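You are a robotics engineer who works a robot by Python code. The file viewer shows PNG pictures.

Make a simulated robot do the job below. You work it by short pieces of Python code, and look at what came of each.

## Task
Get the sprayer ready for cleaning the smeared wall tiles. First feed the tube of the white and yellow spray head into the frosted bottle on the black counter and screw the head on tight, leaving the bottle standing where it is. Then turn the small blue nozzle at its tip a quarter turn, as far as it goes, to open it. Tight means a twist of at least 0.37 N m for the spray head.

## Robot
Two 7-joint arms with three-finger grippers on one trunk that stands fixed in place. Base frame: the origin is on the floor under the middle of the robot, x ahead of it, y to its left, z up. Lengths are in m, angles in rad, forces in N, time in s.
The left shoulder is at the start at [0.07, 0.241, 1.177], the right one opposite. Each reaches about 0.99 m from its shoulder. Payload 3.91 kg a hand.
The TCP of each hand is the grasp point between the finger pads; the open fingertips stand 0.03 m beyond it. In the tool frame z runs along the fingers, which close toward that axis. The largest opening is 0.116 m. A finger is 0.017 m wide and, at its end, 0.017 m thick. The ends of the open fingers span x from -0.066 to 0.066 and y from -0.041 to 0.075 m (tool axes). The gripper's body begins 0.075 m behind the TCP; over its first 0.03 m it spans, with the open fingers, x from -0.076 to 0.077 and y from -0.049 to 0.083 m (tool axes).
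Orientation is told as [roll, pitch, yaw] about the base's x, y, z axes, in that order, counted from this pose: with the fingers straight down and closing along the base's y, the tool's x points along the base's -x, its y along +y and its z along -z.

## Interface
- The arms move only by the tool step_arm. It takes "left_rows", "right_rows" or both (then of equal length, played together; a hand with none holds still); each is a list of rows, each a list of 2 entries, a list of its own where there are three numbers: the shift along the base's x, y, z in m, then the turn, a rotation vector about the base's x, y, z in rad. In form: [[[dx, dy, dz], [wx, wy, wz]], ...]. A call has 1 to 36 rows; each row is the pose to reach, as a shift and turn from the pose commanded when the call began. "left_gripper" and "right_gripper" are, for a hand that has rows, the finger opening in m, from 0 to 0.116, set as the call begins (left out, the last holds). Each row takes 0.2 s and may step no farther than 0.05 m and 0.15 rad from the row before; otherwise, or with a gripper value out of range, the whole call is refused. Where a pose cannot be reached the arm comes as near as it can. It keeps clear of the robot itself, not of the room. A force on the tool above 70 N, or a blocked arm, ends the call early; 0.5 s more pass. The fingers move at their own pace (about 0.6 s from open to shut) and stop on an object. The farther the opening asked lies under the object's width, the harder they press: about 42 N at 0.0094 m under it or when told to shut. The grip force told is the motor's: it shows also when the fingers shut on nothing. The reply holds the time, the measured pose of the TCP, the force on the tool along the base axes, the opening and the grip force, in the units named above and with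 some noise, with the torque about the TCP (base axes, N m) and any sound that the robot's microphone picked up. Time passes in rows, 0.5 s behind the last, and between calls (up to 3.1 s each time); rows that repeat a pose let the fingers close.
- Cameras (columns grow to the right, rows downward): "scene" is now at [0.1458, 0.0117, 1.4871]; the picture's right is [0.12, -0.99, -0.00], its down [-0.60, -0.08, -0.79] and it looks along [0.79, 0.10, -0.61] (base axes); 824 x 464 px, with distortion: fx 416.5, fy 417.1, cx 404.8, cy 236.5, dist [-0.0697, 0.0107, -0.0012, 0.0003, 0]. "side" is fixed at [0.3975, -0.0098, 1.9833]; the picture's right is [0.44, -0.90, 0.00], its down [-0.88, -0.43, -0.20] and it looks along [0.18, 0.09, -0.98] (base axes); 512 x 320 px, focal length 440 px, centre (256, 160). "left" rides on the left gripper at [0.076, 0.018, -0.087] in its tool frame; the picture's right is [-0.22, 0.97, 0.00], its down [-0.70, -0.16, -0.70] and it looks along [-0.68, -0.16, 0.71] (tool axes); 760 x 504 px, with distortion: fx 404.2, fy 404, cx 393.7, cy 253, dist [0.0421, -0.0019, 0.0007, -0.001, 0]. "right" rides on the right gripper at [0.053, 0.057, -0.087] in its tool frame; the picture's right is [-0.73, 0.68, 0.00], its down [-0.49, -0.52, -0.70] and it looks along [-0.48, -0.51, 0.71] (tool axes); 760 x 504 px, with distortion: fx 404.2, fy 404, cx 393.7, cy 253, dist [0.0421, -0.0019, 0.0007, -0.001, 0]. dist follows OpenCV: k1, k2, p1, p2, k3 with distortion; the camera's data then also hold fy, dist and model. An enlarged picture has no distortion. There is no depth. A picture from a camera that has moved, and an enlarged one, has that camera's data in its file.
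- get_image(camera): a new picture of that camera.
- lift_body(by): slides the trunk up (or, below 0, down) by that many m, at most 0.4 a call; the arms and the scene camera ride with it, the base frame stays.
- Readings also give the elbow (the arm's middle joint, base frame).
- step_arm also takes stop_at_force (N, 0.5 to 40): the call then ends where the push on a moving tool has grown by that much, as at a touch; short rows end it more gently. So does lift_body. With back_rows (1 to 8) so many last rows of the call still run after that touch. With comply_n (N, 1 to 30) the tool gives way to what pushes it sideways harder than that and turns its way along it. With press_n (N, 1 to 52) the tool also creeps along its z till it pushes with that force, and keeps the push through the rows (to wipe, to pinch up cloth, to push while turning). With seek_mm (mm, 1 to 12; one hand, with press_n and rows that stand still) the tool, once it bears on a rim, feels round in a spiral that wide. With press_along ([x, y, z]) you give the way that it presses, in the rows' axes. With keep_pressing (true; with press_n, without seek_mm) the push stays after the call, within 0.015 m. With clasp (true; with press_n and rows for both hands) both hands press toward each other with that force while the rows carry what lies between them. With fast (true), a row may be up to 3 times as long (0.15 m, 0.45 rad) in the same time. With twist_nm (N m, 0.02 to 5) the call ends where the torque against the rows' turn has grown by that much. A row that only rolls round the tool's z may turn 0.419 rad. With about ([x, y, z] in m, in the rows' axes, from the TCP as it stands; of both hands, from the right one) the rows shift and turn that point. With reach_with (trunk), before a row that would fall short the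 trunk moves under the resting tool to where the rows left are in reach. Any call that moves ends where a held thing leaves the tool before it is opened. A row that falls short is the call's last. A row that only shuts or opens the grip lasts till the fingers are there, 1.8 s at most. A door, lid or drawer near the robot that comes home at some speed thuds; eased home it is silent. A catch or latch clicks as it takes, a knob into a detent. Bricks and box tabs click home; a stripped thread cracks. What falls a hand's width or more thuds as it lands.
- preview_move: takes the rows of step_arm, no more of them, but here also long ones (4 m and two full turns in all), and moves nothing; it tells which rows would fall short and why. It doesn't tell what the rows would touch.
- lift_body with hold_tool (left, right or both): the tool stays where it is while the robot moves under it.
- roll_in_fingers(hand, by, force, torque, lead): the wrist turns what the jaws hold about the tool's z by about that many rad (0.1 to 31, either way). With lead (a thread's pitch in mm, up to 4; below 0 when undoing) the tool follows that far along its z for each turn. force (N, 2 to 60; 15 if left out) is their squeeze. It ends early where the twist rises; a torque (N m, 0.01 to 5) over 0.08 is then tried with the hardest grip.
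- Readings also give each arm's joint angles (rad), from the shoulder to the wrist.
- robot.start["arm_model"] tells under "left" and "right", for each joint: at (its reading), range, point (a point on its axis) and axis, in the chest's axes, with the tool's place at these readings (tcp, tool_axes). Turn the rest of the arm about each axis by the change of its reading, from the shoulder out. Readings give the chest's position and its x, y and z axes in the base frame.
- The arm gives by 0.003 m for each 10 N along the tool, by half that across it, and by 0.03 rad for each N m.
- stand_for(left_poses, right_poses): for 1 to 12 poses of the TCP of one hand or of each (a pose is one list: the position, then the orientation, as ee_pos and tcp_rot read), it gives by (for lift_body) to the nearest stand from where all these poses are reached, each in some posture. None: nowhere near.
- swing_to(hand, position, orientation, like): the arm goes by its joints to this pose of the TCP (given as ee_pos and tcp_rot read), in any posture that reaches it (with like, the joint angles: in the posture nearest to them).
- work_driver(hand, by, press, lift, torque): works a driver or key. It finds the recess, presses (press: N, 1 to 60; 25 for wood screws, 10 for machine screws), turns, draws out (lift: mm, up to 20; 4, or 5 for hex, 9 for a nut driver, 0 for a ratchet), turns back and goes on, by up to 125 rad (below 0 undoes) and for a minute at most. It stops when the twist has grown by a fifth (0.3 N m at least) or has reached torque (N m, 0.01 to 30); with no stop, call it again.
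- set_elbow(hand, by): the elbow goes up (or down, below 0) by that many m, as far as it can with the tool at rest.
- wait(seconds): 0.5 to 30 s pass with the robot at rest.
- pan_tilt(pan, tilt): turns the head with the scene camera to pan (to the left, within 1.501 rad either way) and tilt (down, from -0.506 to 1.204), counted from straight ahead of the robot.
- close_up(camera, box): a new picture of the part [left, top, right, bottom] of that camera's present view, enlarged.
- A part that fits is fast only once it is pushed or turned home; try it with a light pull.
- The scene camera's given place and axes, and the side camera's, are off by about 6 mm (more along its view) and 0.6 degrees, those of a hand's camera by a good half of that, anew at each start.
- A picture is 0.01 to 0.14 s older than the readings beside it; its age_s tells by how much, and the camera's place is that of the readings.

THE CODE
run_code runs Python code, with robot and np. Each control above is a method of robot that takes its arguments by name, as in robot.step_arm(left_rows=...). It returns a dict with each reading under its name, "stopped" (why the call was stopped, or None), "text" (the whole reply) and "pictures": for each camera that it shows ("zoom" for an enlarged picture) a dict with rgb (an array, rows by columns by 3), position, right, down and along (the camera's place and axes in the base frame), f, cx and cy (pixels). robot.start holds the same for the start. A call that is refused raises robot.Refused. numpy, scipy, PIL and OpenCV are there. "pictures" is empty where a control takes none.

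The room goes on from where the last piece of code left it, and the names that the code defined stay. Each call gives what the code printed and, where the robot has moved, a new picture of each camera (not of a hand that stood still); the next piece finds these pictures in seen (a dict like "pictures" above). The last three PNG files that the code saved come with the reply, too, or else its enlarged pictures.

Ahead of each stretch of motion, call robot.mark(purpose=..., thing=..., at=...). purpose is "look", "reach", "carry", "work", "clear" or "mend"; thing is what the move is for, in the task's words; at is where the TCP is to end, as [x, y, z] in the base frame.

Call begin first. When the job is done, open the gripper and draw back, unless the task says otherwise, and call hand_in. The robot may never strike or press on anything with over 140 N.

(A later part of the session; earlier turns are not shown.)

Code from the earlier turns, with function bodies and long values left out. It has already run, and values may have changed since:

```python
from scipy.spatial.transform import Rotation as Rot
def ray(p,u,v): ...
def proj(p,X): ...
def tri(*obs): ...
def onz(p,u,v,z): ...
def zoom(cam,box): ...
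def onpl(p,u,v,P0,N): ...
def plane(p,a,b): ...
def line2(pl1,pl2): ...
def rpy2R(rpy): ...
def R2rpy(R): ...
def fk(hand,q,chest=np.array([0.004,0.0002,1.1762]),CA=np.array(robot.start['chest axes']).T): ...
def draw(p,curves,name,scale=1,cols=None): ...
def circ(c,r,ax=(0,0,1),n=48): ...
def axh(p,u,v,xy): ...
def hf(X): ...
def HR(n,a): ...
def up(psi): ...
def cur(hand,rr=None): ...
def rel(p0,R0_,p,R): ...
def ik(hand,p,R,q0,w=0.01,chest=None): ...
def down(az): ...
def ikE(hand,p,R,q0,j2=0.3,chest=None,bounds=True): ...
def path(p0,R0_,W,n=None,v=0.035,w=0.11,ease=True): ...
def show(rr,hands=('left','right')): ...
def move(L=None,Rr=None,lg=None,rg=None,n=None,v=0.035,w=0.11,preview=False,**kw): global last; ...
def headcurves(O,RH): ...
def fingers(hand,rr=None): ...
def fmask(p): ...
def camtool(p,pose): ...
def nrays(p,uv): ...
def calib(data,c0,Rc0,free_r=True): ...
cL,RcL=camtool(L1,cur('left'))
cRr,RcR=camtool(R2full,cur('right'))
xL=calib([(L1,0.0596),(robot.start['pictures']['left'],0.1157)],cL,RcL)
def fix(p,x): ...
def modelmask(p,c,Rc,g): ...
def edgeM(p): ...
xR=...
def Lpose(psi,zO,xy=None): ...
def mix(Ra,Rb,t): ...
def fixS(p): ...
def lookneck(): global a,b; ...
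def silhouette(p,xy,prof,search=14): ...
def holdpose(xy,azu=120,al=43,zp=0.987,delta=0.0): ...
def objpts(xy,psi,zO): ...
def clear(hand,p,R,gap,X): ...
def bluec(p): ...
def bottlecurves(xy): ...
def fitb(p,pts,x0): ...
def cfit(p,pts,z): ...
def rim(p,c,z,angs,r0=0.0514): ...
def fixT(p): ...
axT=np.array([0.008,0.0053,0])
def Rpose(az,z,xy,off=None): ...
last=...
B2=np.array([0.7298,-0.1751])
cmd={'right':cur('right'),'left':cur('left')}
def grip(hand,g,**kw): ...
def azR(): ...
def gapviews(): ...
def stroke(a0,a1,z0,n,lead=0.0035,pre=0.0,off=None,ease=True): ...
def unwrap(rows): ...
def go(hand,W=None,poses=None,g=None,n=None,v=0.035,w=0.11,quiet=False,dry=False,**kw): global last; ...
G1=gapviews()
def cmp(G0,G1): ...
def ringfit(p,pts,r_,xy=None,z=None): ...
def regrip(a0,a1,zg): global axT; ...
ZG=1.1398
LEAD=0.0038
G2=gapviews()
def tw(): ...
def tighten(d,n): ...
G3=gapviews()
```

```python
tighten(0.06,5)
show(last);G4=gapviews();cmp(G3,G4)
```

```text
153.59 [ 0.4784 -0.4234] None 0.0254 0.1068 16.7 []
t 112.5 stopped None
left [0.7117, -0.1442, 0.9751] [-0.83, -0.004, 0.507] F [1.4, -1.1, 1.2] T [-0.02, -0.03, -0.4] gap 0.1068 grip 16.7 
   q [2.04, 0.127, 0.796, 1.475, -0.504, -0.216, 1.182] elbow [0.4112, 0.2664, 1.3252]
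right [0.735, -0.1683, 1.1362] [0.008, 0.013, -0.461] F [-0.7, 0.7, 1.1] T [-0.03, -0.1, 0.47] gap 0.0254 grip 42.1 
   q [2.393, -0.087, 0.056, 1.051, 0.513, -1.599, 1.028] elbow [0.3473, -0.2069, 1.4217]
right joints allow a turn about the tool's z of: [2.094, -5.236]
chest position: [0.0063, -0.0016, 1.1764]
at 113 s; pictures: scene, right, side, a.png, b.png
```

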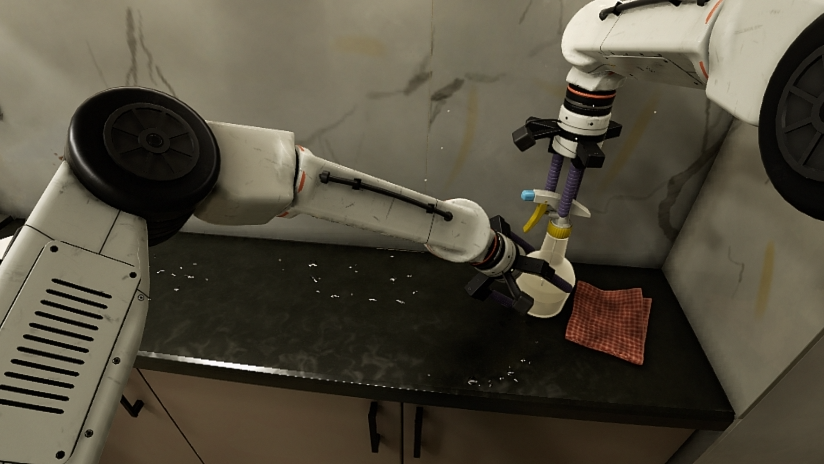

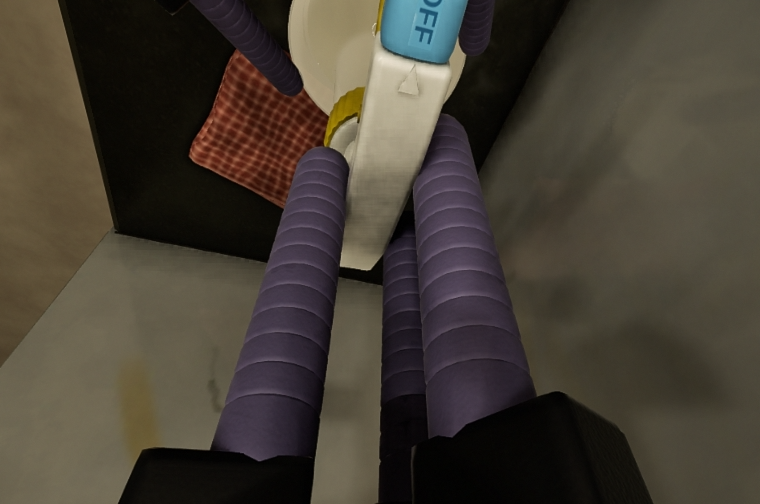

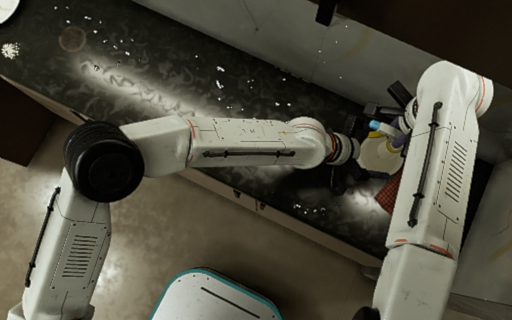

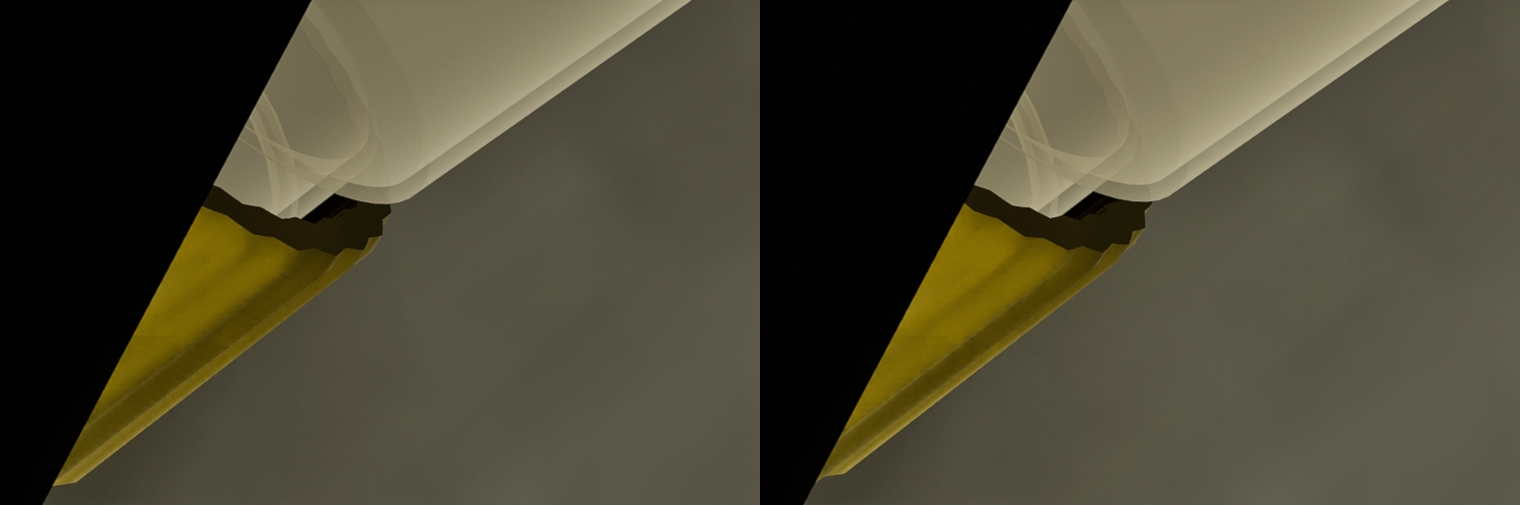

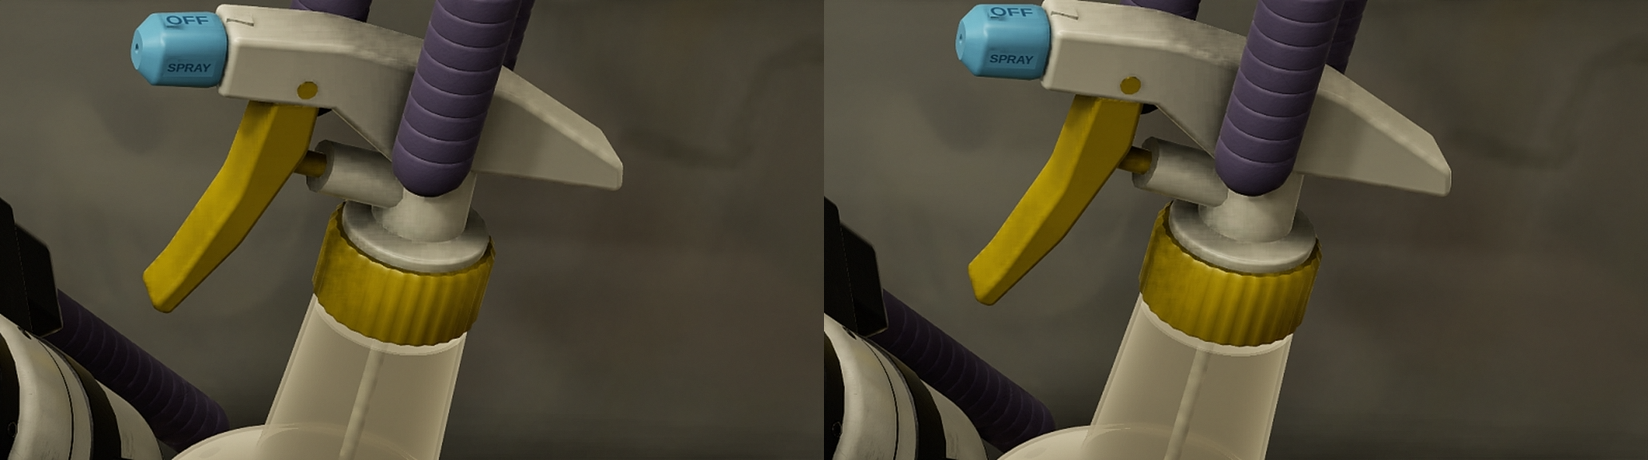

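```python
tighten(0.04,3)
show(last)
pR,RR=cur('right');psi=azR()[0]-60
nv=RR@(down(352).T@up(292)[:,0]);nv[2]=0;nv/=np.linalg.norm(nv)
Nz=np.array([*azR()[1][:2],1.1345])+nv*0.0755;print(psi,nv,Nz)
def nozpose(tipc,roll,N=None,n=None):
    # tipc: how far the fingertip centres stand behind (-) or ahead of (+) the nozzle's end; roll about the nozzle's direction, 0 = one finger straight below
    N=Nz if N is None else N;n=nv if n is None else n
    z=-n;y=np.array([0,0,-1.]);y=y-z*(y@z);y/=np.linalg.norm(y);R=Rot.from_rotvec(n*np.radians(roll)).as_matrix()@np.c_[np.cross(y,z),y,z]
    return N+n*(tipc+0.0215),R
cmd['left']=cur('left');p,R=cmd['left']
X=objpts(B2,psi,1.0603)
W1=[(p-0.06*R[:,2],R)];W2=[nozpose(0.03,-30)]
PP=go('left',W1+W2+[nozpose(-0.0105,-30),nozpose(-0.0105,15),nozpose(-0.0105,65)],dry=True)
q=np.array(last['left_joint angles'])
for i,(pp,RRr) in enumerate(PP):
    q,e=ik('left',pp,RRr,q);print(pp,clear('left',pp,RRr,0.116,X)[:6].round(3),clear('left',pp,RRr,0.04,X)[:3].round(3),q.round(2))
```

```text
151.35 [ 0.506  -0.4203] None 0.0254 0.1064 17.5 []
t 116.5 stopped None
left [0.7117, -0.1442, 0.9752] [-0.829, -0.004, 0.502] F [1.3, -1.1, 2.1] T [-0.01, -0.06, -0.4] gap 0.1064 grip 17.5 
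   q [2.039, 0.131, 0.799, 1.473, -0.504, -0.22, 1.18] elbow [0.4124, 0.2646, 1.3236]
right [0.7351, -0.1685, 1.1362] [0.008, 0.013, -0.5] F [-0.5, 2.4, 0.3] T [0.05, 0.03, 0.49] gap 0.0254 grip 42.1 
   q [2.393, -0.091, 0.047, 1.051, 0.522, -1.599, 1.061] elbow [0.3438, -0.206, 1.4227]
right joints allow a turn about the tool's z of: [2.094, -5.411]
chest position: [0.0062, -0.0015, 1.1764]
91.35211024345884 [-0.0235  0.9997  0.    ] [ 0.7282 -0.1011  1.1345]
30 every row is in reach
[ 0.7061 -0.1351  0.9841] [0.02  0.005 0.007 0.019 0.031 0.026] [-0.007 -0.008 -0.008] [ 2.05  0.16  0.8   1.5  -0.5  -0.23  1.18]
[ 0.6946 -0.1162  1.0029] [0.041 0.02  0.023 0.035 0.045 0.047] [0.013 0.    0.002] [ 2.11  0.21  0.79  1.58 -0.5  -0.23  1.18]
[ 0.6904 -0.1017  1.022 ] [0.052 0.024 0.042 0.044 0.052 0.057] [0.028 0.024 0.024] [ 2.12  0.28  0.82  1.62 -0.52 -0.24  1.14]
[ 0.6919 -0.0921  1.0391] [0.053 0.02  0.053 0.047 0.063 0.062] [0.04  0.021 0.043] [ 2.06  0.39  0.91  1.64 -0.57 -0.25  1.03]
[ 0.6949 -0.0834  1.0559] [0.057 0.023 0.059 0.054 0.075 0.071] [0.051 0.011 0.033] [ 1.97  0.49  1.03  1.65 -0.59 -0.28  0.9 ]
[ 0.699  -0.0755  1.072 ] [0.063 0.026 0.06  0.064 0.085 0.081] [0.042 0.017 0.03 ] [ 1.86  0.57  1.18  1.63 -0.58 -0.35  0.77]
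[ 0.7038 -0.0686  1.0871] [0.067 0.021 0.06  0.073 0.096 0.09 ] [0.036 0.024 0.032] [ 1.74  0.62  1.33  1.61 -0.54 -0.42  0.62]
[ 0.7089 -0.0627  1.1008] [0.059 0.024 0.059 0.082 0.105 0.099] [0.036 0.013 0.032] [ 1.63  0.64  1.48  1.57 -0.48 -0.51  0.47]
[ 0.714  -0.0579  1.1127] [0.053 0.029 0.055 0.092 0.113 0.108] [0.04  0.012 0.025] [ 1.53  0.64  1.61  1.52 -0.41 -0.6   0.33]
[ 0.7188 -0.0541  1.1224] [0.049 0.037 0.054 0.1   0.118 0.115] [0.037 0.016 0.023] [ 1.44  0.62  1.72  1.45 -0.34 -0.71  0.2 ]
[ 0.7228 -0.0515  1.1295] [0.047 0.045 0.054 0.107 0.122 0.12 ] [0.031 0.019 0.024] [ 1.37  0.59  1.82  1.39 -0.26 -0.82  0.08]
[ 0.7258 -0.05    1.1336] [0.045 0.051 0.055 0.111 0.125 0.123] [0.027 0.023 0.025] [ 1.32  0.55  1.89  1.31 -0.19 -0.94 -0.01]
[ 0.7273 -0.0556  1.1345] [0.039 0.051 0.054 0.107 0.12  0.119] [0.02  0.019 0.021] [ 1.29  0.5   1.94  1.25 -0.15 -1.02 -0.08]
[ 0.728  -0.0901  1.1345] [0.017 0.046 0.05  0.077 0.085 0.084] [0.007 0.009 0.012] [ 1.3   0.44  1.92  1.22 -0.17 -0.97 -0.08]
[ 0.728  -0.0901  1.1345] [0.011 0.046 0.049 0.077 0.085 0.084] [0.006 0.008 0.012] [ 1.31  0.44  1.9   1.22 -0.14 -0.97  0.01]
[ 0.728  -0.0901  1.1345] [0.004 0.046 0.048 0.077 0.085 0.084] [0.006 0.008 0.011] [ 1.33  0.45  1.87  1.22 -0.11 -0.96  0.1 ]
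[ 0.728  -0.0901  1.1345] [-0.002  0.046  0.048  0.076  0.085  0.084] [0.006 0.008 0.01 ] [ 1.34  0.45  1.85  1.22 -0.09 -0.96  0.19]
[ 0.728  -0.0901  1.1345] [-0.003  0.047  0.047  0.076  0.085  0.084] [0.006 0.009 0.009] [ 1.36  0.45  1.82  1.22 -0.06 -0.95  0.29]
[ 0.728  -0.0901  1.1345] [-0.004  0.047  0.047  0.076  0.085  0.084] [0.006 0.009 0.009] [ 1.37  0.46  1.8   1.22 -0.03 -0.95  0.38]
[ 0.728  -0.0901  1.1345] [-0.004  0.048  0.046  0.076  0.085  0.084] [0.007 0.01  0.008] [ 1.38  0.46  1.78  1.22 -0.   -0.94  0.47]
[ 0.728  -0.0901  1.1345] [0.001 0.048 0.046 0.076 0.085 0.084] [0.006 0.011 0.008] [ 1.4   0.46  1.75  1.22  0.03 -0.94  0.56]
[ 0.728  -0.0901  1.1345] [0.008 0.049 0.046 0.077 0.085 0.084] [0.006 0.012 0.008] [ 1.41  0.46  1.73  1.22  0.06 -0.94  0.65]
[ 0.728  -0.0901  1.1345] [0.014 0.05  0.046 0.077 0.085 0.084] [0.007 0.012 0.008] [ 1.43  0.46  1.7   1.22  0.08 -0.93  0.74]
[ 0.728  -0.0901  1.1345] [0.021 0.05  0.047 0.077 0.085 0.084] [0.008 0.012 0.009] [ 1.44  0.47  1.68  1.22  0.11 -0.93  0.84]
[ 0.728  -0.0901  1.1345] [0.027 0.049 0.047 0.077 0.085 0.084] [0.009 0.012 0.009] [ 1.45  0.47  1.66  1.22  0.14 -0.93  0.93]
[ 0.728  -0.0901  1.1345] [0.032 0.049 0.048 0.077 0.085 0.084] [0.008 0.011 0.01 ] [ 1.47  0.47  1.63  1.22  0.17 -0.93  1.02]
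[ 0.728  -0.0901  1.1345] [0.037 0.047 0.049 0.077 0.085 0.084] [0.009 0.01  0.011] [ 1.48  0.47  1.61  1.22  0.2  -0.93  1.11]
[ 0.728  -0.0901  1.1345] [0.042 0.044 0.049 0.077 0.085 0.084] [0.009 0.01  0.011] [ 1.5   0.47  1.59  1.22  0.23 -0.93  1.21]
[ 0.728  -0.0901  1.1345] [0.045 0.041 0.049 0.077 0.085 0.084] [0.009 0.009 0.011] [ 1.51  0.47  1.57  1.22  0.25 -0.93  1.27]
[ 0.728  -0.0901  1.1345] [0.046 0.04  0.049 0.077 0.085 0.084] [0.01  0.009 0.011] [ 1.51  0.47  1.56  1.22  0.26 -0.93  1.31]
at 117 s; pictures: scene, side
```

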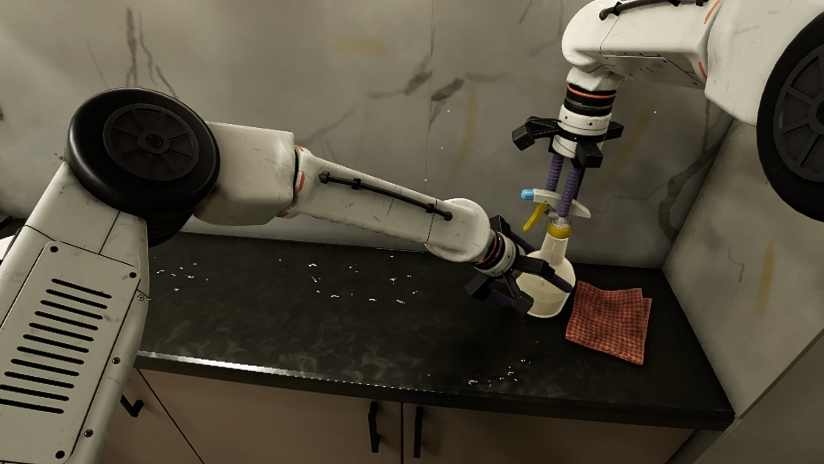

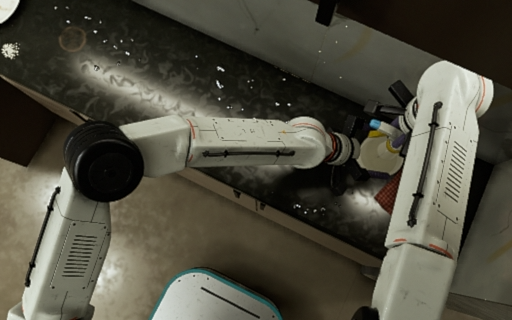

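```python
robot.mark(purpose='clear',thing='frosted bottle',at=(p-0.055*R[:,2]).tolist())
grip('left',0.116,quiet=True);print(last['left_finger_gap'],last['right_force'],last['right_torque'])
go('left',[(p-0.055*R[:,2],R)],n=3,quiet=True)
robot.mark(purpose='reach',thing='small blue nozzle',at=nozpose(-0.0105,-30)[0].tolist())
pn,Rn=nozpose(0.018,-30)
go('left',[(np.array([0.70,-0.068,1.075]),mix(R,Rn,0.5)),(pn,Rn)],g=0.042)
a=fix(zoom('left',[250,10,530,196]),xL);b=fixS(zoom('scene',[470,160,600,235]));c=fix(zoom('right',[330,0,520,126]),xR)
for im,nm in ((a,'a.png'),(b,'b.png'),(c,'c.png')):
    draw(im,[np.array([Nz]),np.array([Nz-nv*0.018,Nz+nv*0.03])]+[circ(f_,0.0085,f_-im['position']) for f_ in fingers('left')],nm)
```

```text
0.1161 [-0.8, 0.4, 0.7] [0.0, -0.07, 0.0]
t 122.0 stopped None
left [0.7268, -0.0621, 1.1341] [-1.579, -0.512, 0.036] F [0.4, 0.5, -0.2] T [0.01, 0.03, 0.0] gap 0.0414 grip 0.1 
   q [1.258, 0.49, 1.99, 1.279, -0.223, -0.988, -0.035] elbow [0.3976, 0.3879, 1.0815]
right [0.7351, -0.168, 1.1361] [0.005, 0.009, -0.514] F [-0.4, 0.5, -0.1] T [-0.01, -0.11, 0.01] gap 0.0254 grip 41.8 
   q [2.396, -0.094, 0.044, 1.058, 0.522, -1.592, 1.072] elbow [0.3432, -0.2055, 1.4282]
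left joints allow a turn about the tool's z of: [3.316, -3.665]
chest position: [0.0066, -0.0002, 1.1753]
at 122 s; pictures: scene, left, side, a.png, b.png, c.png
```

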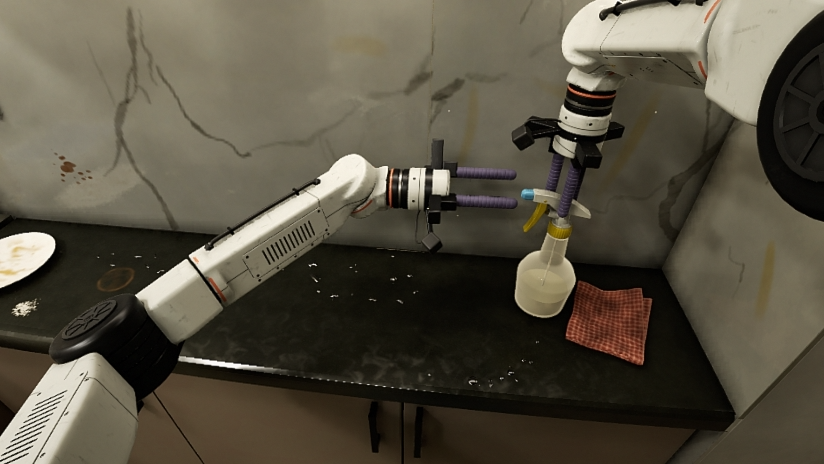

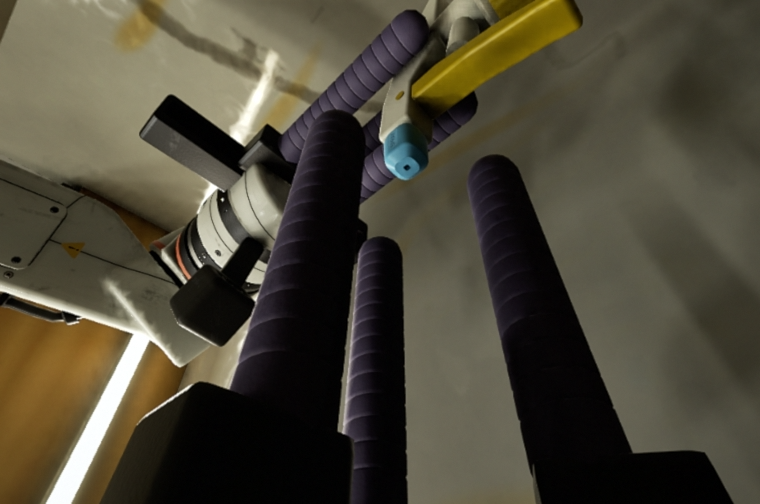

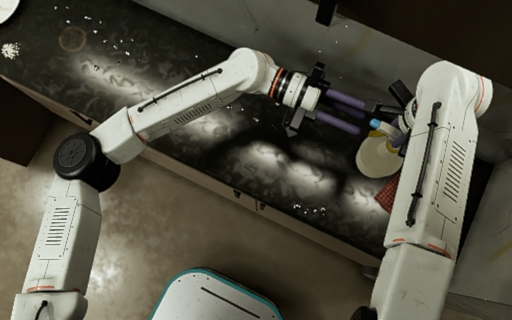

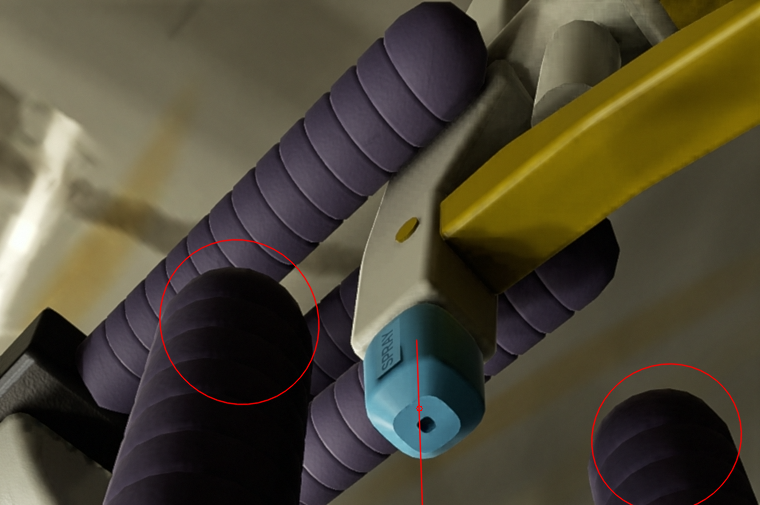

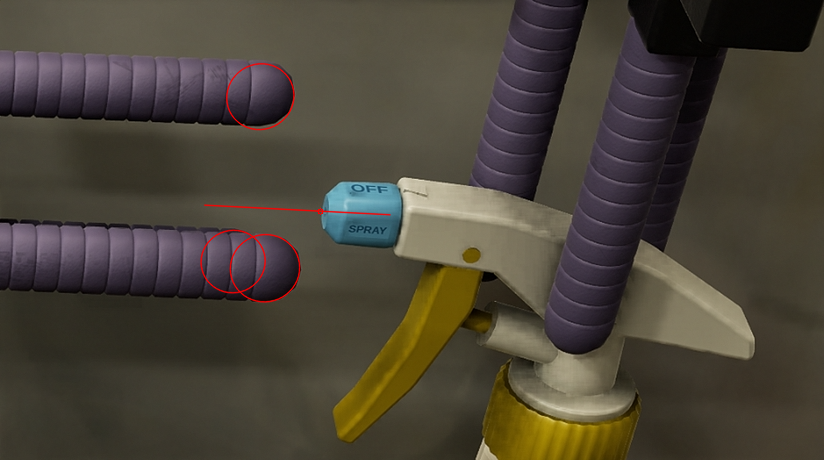

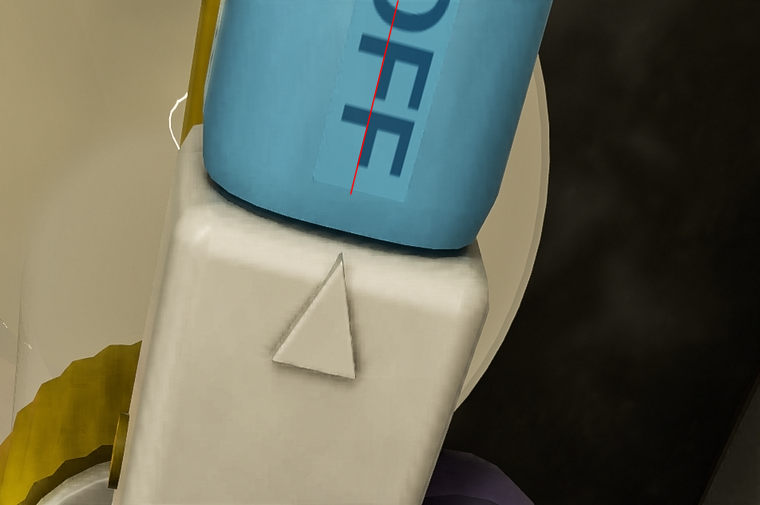

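```python
raw=robot.get_image(camera='left')['pictures']['left'];print(camtool(raw,cur('left')),cL,RcL)
def fixtool(pic,hand='left'):
    P,R=cur(hand);x,c0,Rc0=(xL,cL,RcL) if hand=='left' else (xR,cRr,RcR);q=dict(pic);q['position']=P+R@(c0+Rc0@x[:3]);Rc=R@Rc0@Rot.from_rotvec(x[3:6]).as_matrix();q['right'],q['down'],q['along']=Rc.T;return q
a2=fixtool(a);t_=fixT(zoom('side',[320,85,410,150]))
print(tri((a,426,424),(b,327,212)),tri((a2,426,424),(b,327,212)),Nz)
draw(a2,[np.array([Nz]),np.array([Nz-nv*0.018,Nz+nv*0.03])]+[circ(f_,0.0085,f_-a2['position']) for f_ in fingers('left')+fingers('right')],'a.png',2)
draw(t_,[np.array([Nz]),np.array([Nz-nv*0.018,Nz+nv*0.03])]+[circ(f_,0.0085,f_-t_['position']) for f_ in fingers('left')+fingers('right')],'b.png',2)
print(cmd['left'][0],cur('left')[0])
```

```text
(array([ 0.0752,  0.0174, -0.0879]), array([[-0.222 , -0.6959, -0.6829],
       [ 0.975 , -0.1601, -0.1539],
       [-0.0022, -0.7002,  0.7141]])) [ 0.077   0.0183 -0.0866] [[-0.2244 -0.6973 -0.6808]
 [ 0.9745 -0.1616 -0.1556]
 [-0.0015 -0.6984  0.7157]]
(array([ 0.7302, -0.1024,  1.1346]), array([0.0015, 0.0015])) (array([ 0.7297, -0.1032,  1.1335]), array([0.0002, 0.0002])) [ 0.7282 -0.1011  1.1345]
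[ 0.7273 -0.0617  1.1345] [ 0.7268 -0.0621  1.1341]
at 125 s; pictures: a.png, b.png
```

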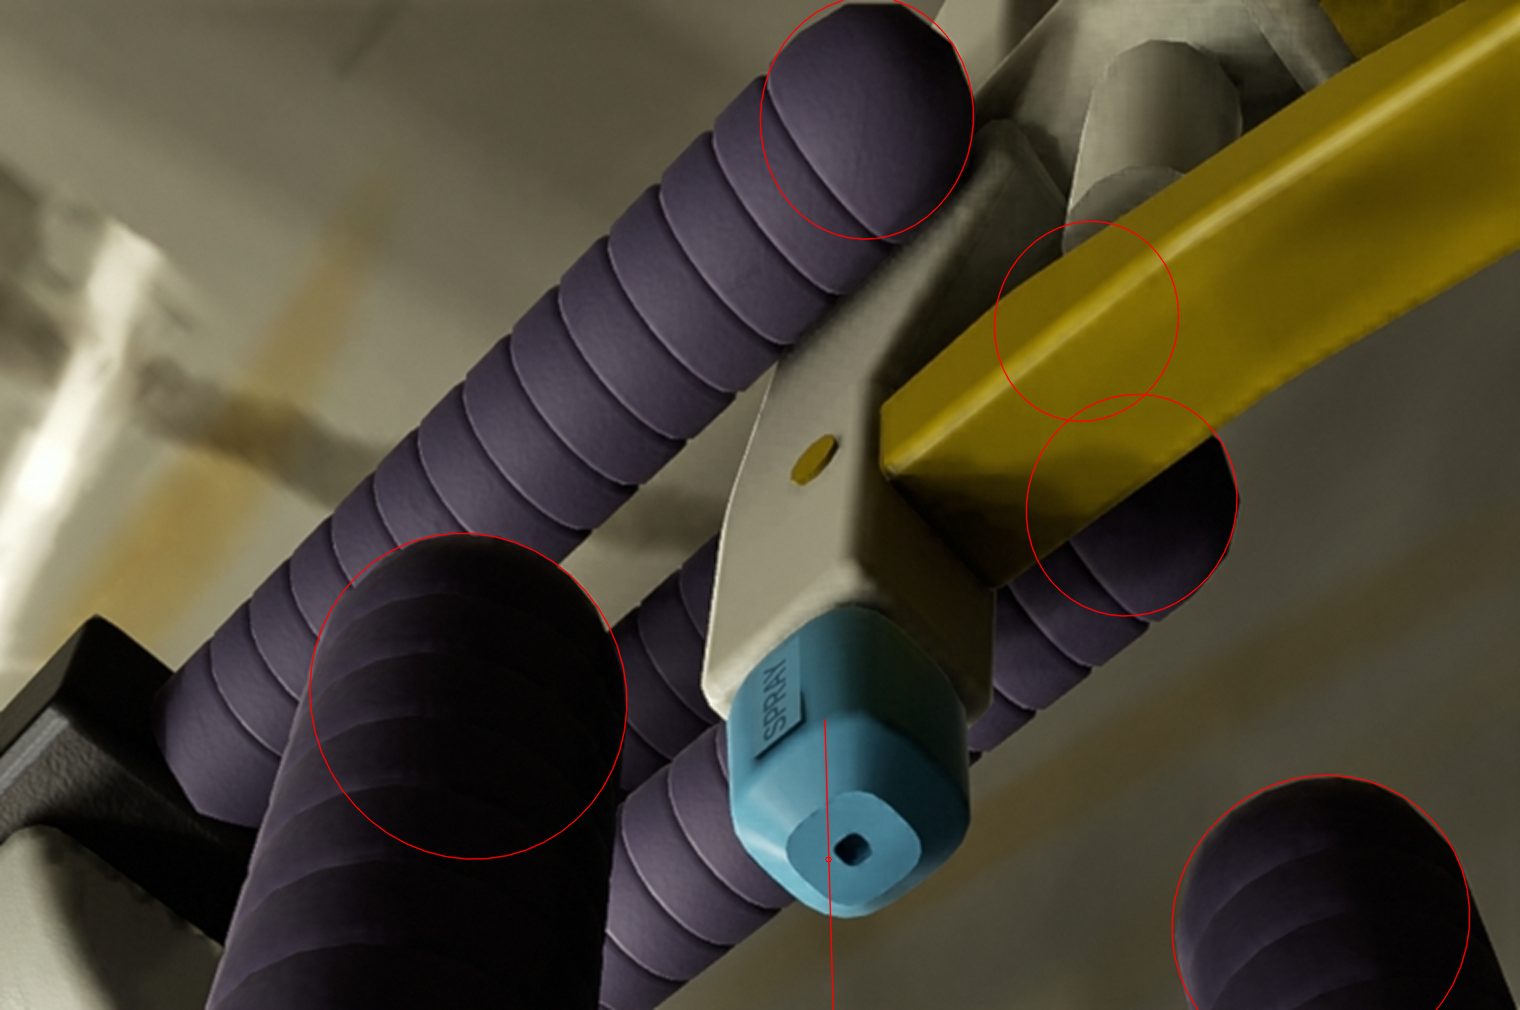

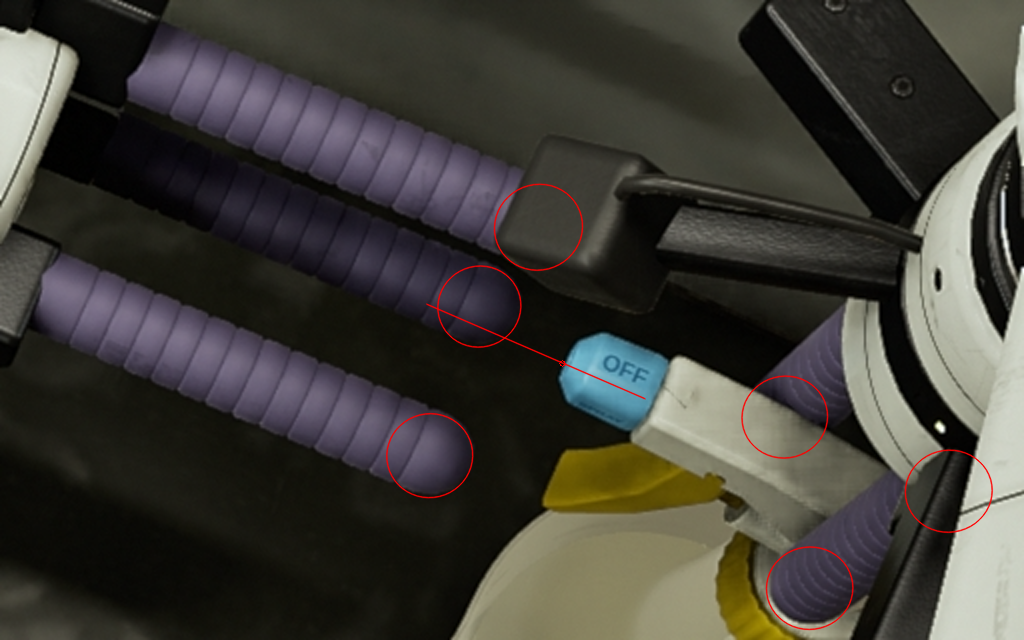

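```python
Nz=np.array([0.7293,-0.1023,1.1337])
def nozviews(): return fix(zoom('right',[330,0,520,126]),xR),fixS(zoom('scene',[480,165,600,232]))
N0=nozviews()
robot.mark(purpose='reach',thing='small blue nozzle',at=nozpose(-0.011,-30)[0].tolist())
go('left',[nozpose(-0.011,-30)],n=5,g=0.036,quiet=True);print(cur('left')[0]-cmd['left'][0],last['left_force'])
if np.linalg.norm(last['left_force'])<3 and np.linalg.norm(cur('left')[0]-cmd['left'][0])<0.0025:
    grip('left',0.0125)
N1=nozviews();cmp(N0,N1)
```

```text
[-0.0003 -0.0002 -0.0003] [0.0, 0.4, 0.3]
t 130.5 stopped None
left [0.7295, -0.0914, 1.1333] [-1.579, -0.513, 0.037] F [-1.5, 0.5, 2.1] T [-0.04, -0.02, -0.06] gap 0.0148 grip 8.8 
   q [1.272, 0.431, 1.967, 1.244, -0.234, -0.955, -0.056] elbow [0.4103, 0.37, 1.0866]
right [0.735, -0.1678, 1.136] [0.005, 0.008, -0.514] F [0.1, 0.8, -0.3] T [-0.05, -0.08, 0.03] gap 0.0254 grip 41.5 
   q [2.396, -0.094, 0.044, 1.056, 0.522, -1.593, 1.073] elbow [0.3432, -0.2055, 1.4282]
left joints allow a turn about the tool's z of: [3.316, -3.665]
chest position: [0.0065, -0.0002, 1.1753]
at 131 s; pictures: scene, left, side, a.png, b.png
```

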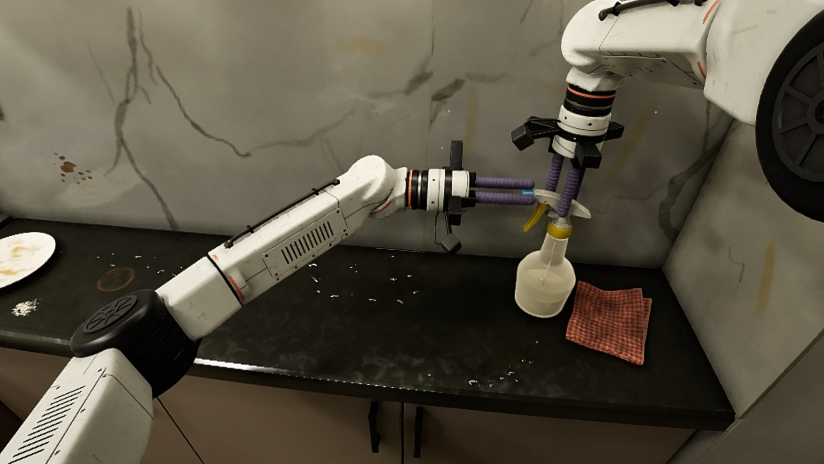

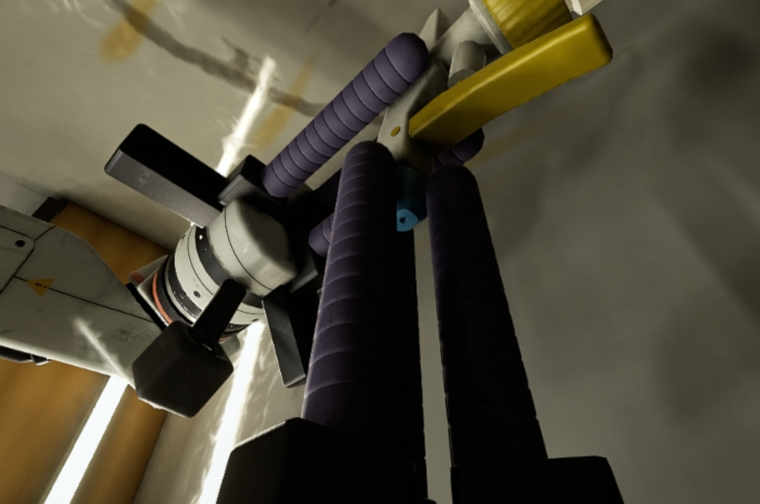

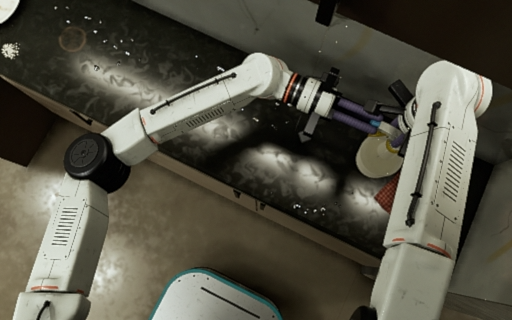

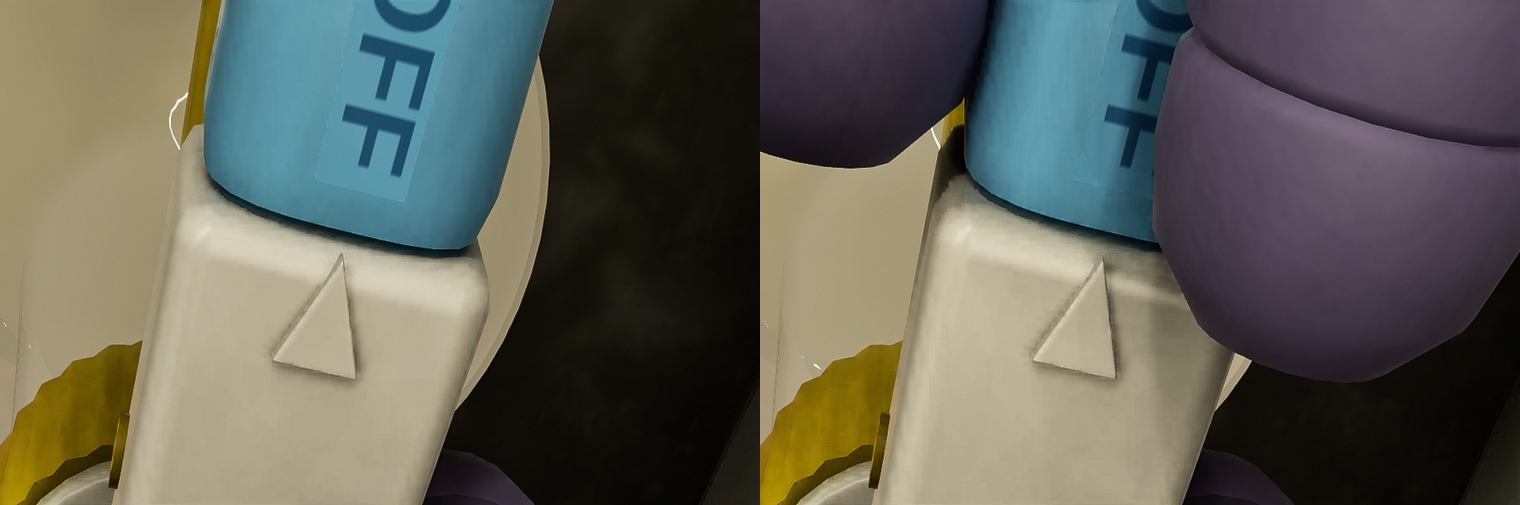

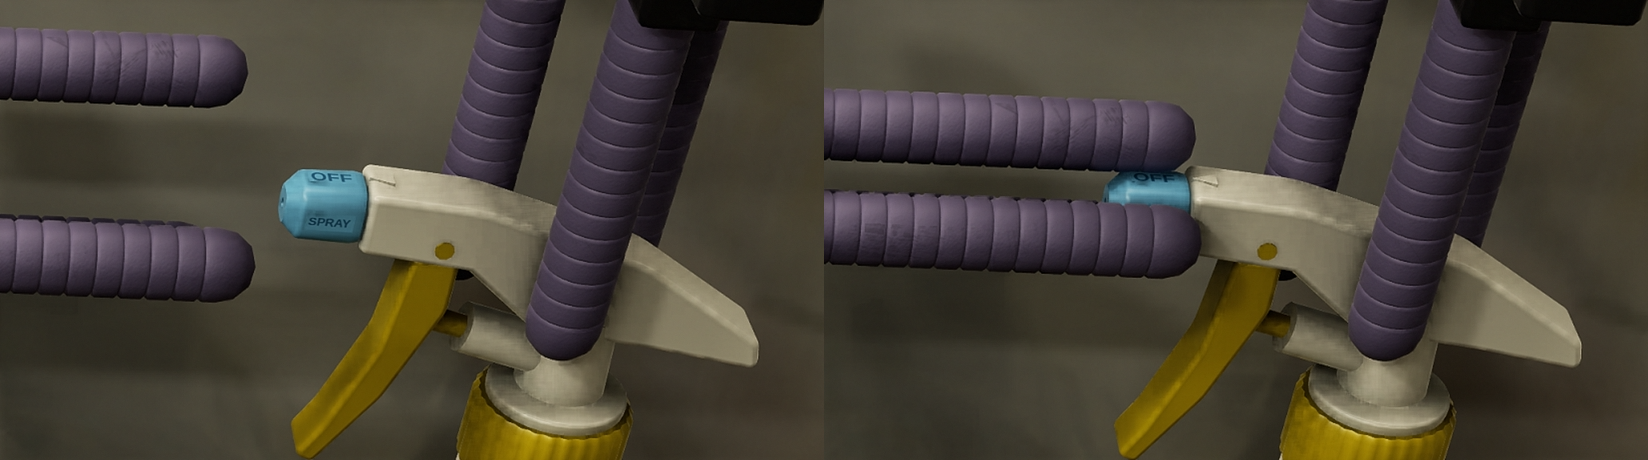

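```python
robot.mark(purpose='work',thing='turn the small blue nozzle a quarter turn',at=cmd['left'][0].tolist())
grip('left',0.008,quiet=True);print(last['left_finger_gap'],last['left_gripper_force'],last['left_force'],last['left_torque'])
def rollposes(r0,r1,n):
    sp=np.ones(n)
    if n>=5: sp[[0,-1]]=0.4;sp[[1,-2]]=0.8
    return [nozpose(-0.011,r0+(r1-r0)*t) for t in np.cumsum(sp)/sp.sum()]
go('left',poses=rollposes(-30,60,18),twist_nm=0.25)
N2=nozviews();cmp(N1,N2)
```

```text
0.0143 24.1 [-0.8, 1.5, 1.7] [-0.08, 0.0, -0.03]
t 135.4 stopped None
left [0.7298, -0.0917, 1.1334] [-1.548, 1.057, 0.044] F [-1.0, 0.5, 0.9] T [-0.02, -0.12, -0.04] gap 0.0143 grip 24.0 
   q [1.496, 0.471, 1.604, 1.236, 0.183, -0.909, 1.271] elbow [0.4161, 0.3778, 1.1496]
right [0.7354, -0.1683, 1.136] [0.004, 0.009, -0.519] F [3.2, 0.4, -0.2] T [-0.06, -0.08, -0.11] gap 0.0254 grip 41.7 
   q [2.395, -0.094, 0.044, 1.052, 0.524, -1.597, 1.079] elbow [0.3451, -0.2051, 1.4254]
left joints allow a turn about the tool's z of: [4.887, -2.094]
chest position: [0.0068, -0.0006, 1.1749]
at 136 s; pictures: scene, left, side, a.png, b.png
```

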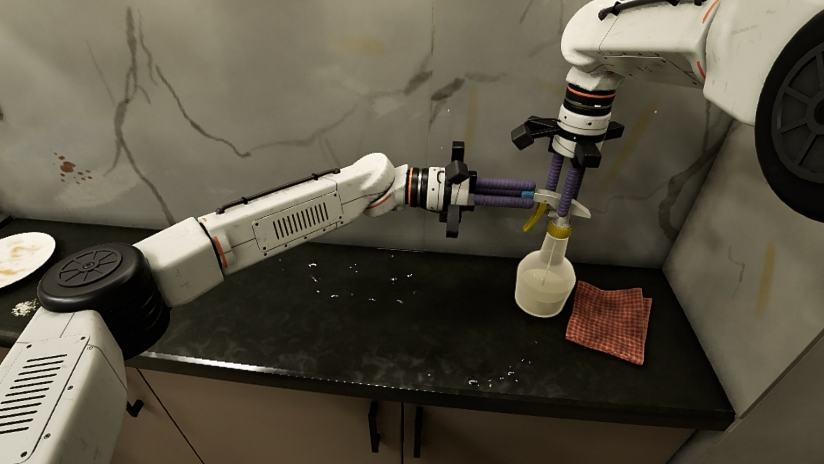

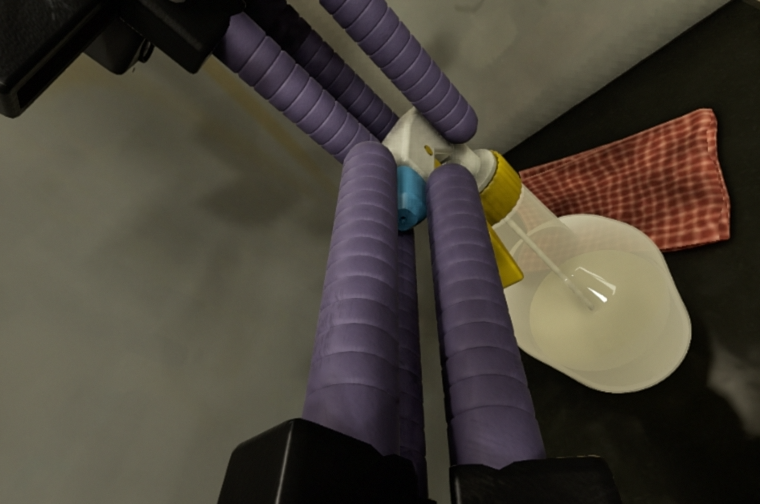

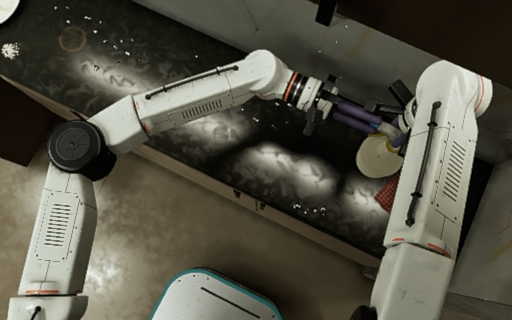

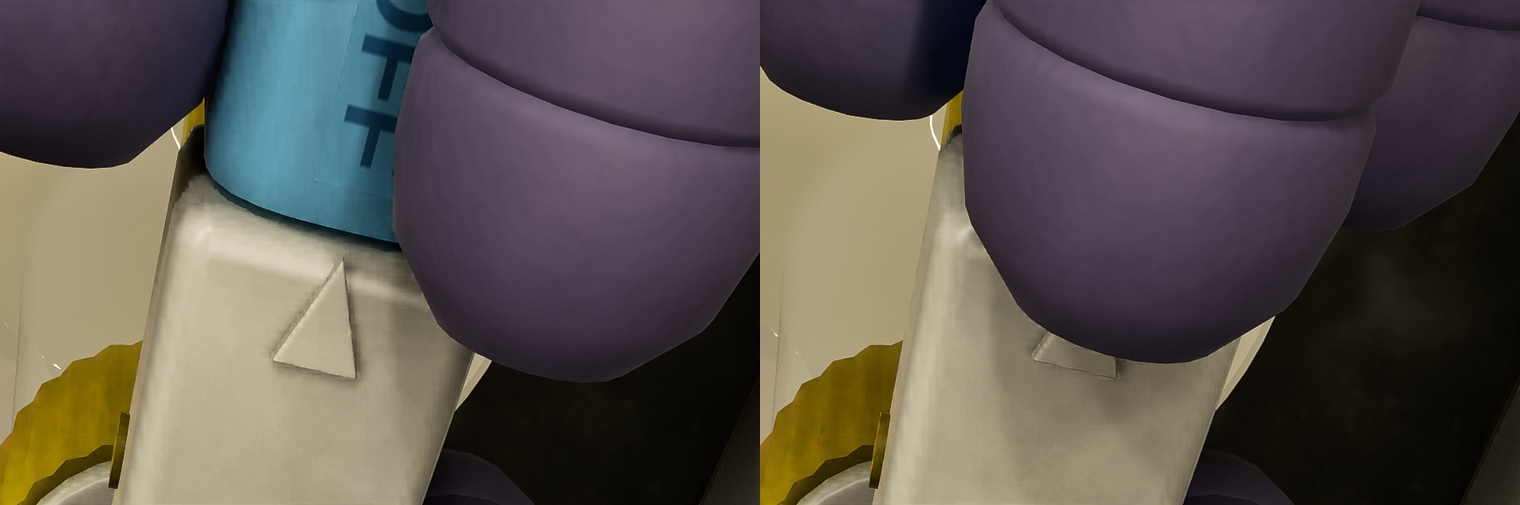

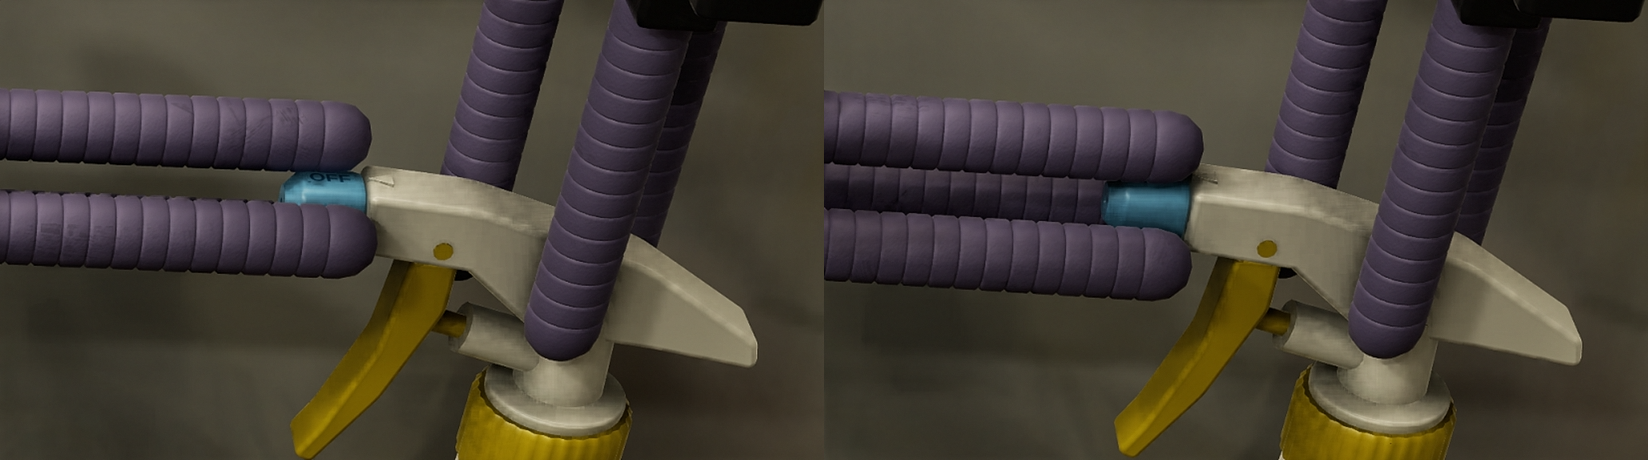

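```python
def nv2(): return zoom('left',[345,155,471,239]),zoom('scene',[495,170,580,218])
K0=nv2()
go('left',poses=rollposes(60,63,3))
K1=nv2();cmp(K0,K1)
```

```text
t 139.6 stopped None
left [0.7295, -0.0912, 1.1332] [-1.549, 1.108, 0.045] F [-0.3, -1.2, -1.0] T [0.04, -0.1, -0.04] gap 0.0143 grip 23.5 
   q [1.501, 0.473, 1.593, 1.239, 0.201, -0.906, 1.311] elbow [0.4149, 0.3802, 1.1528]
right [0.7352, -0.1678, 1.1359] [0.004, 0.007, -0.517] F [0.7, 0.2, 0.3] T [-0.06, 0.0, -0.01] gap 0.0254 grip 41.2 
   q [2.396, -0.096, 0.044, 1.054, 0.522, -1.595, 1.077] elbow [0.3451, -0.2051, 1.4254]
left joints allow a turn about the tool's z of: [4.887, -1.92]
chest position: [0.0067, -0.0004, 1.1749]
at 140 s; pictures: scene, left, side, a.png, b.png
```

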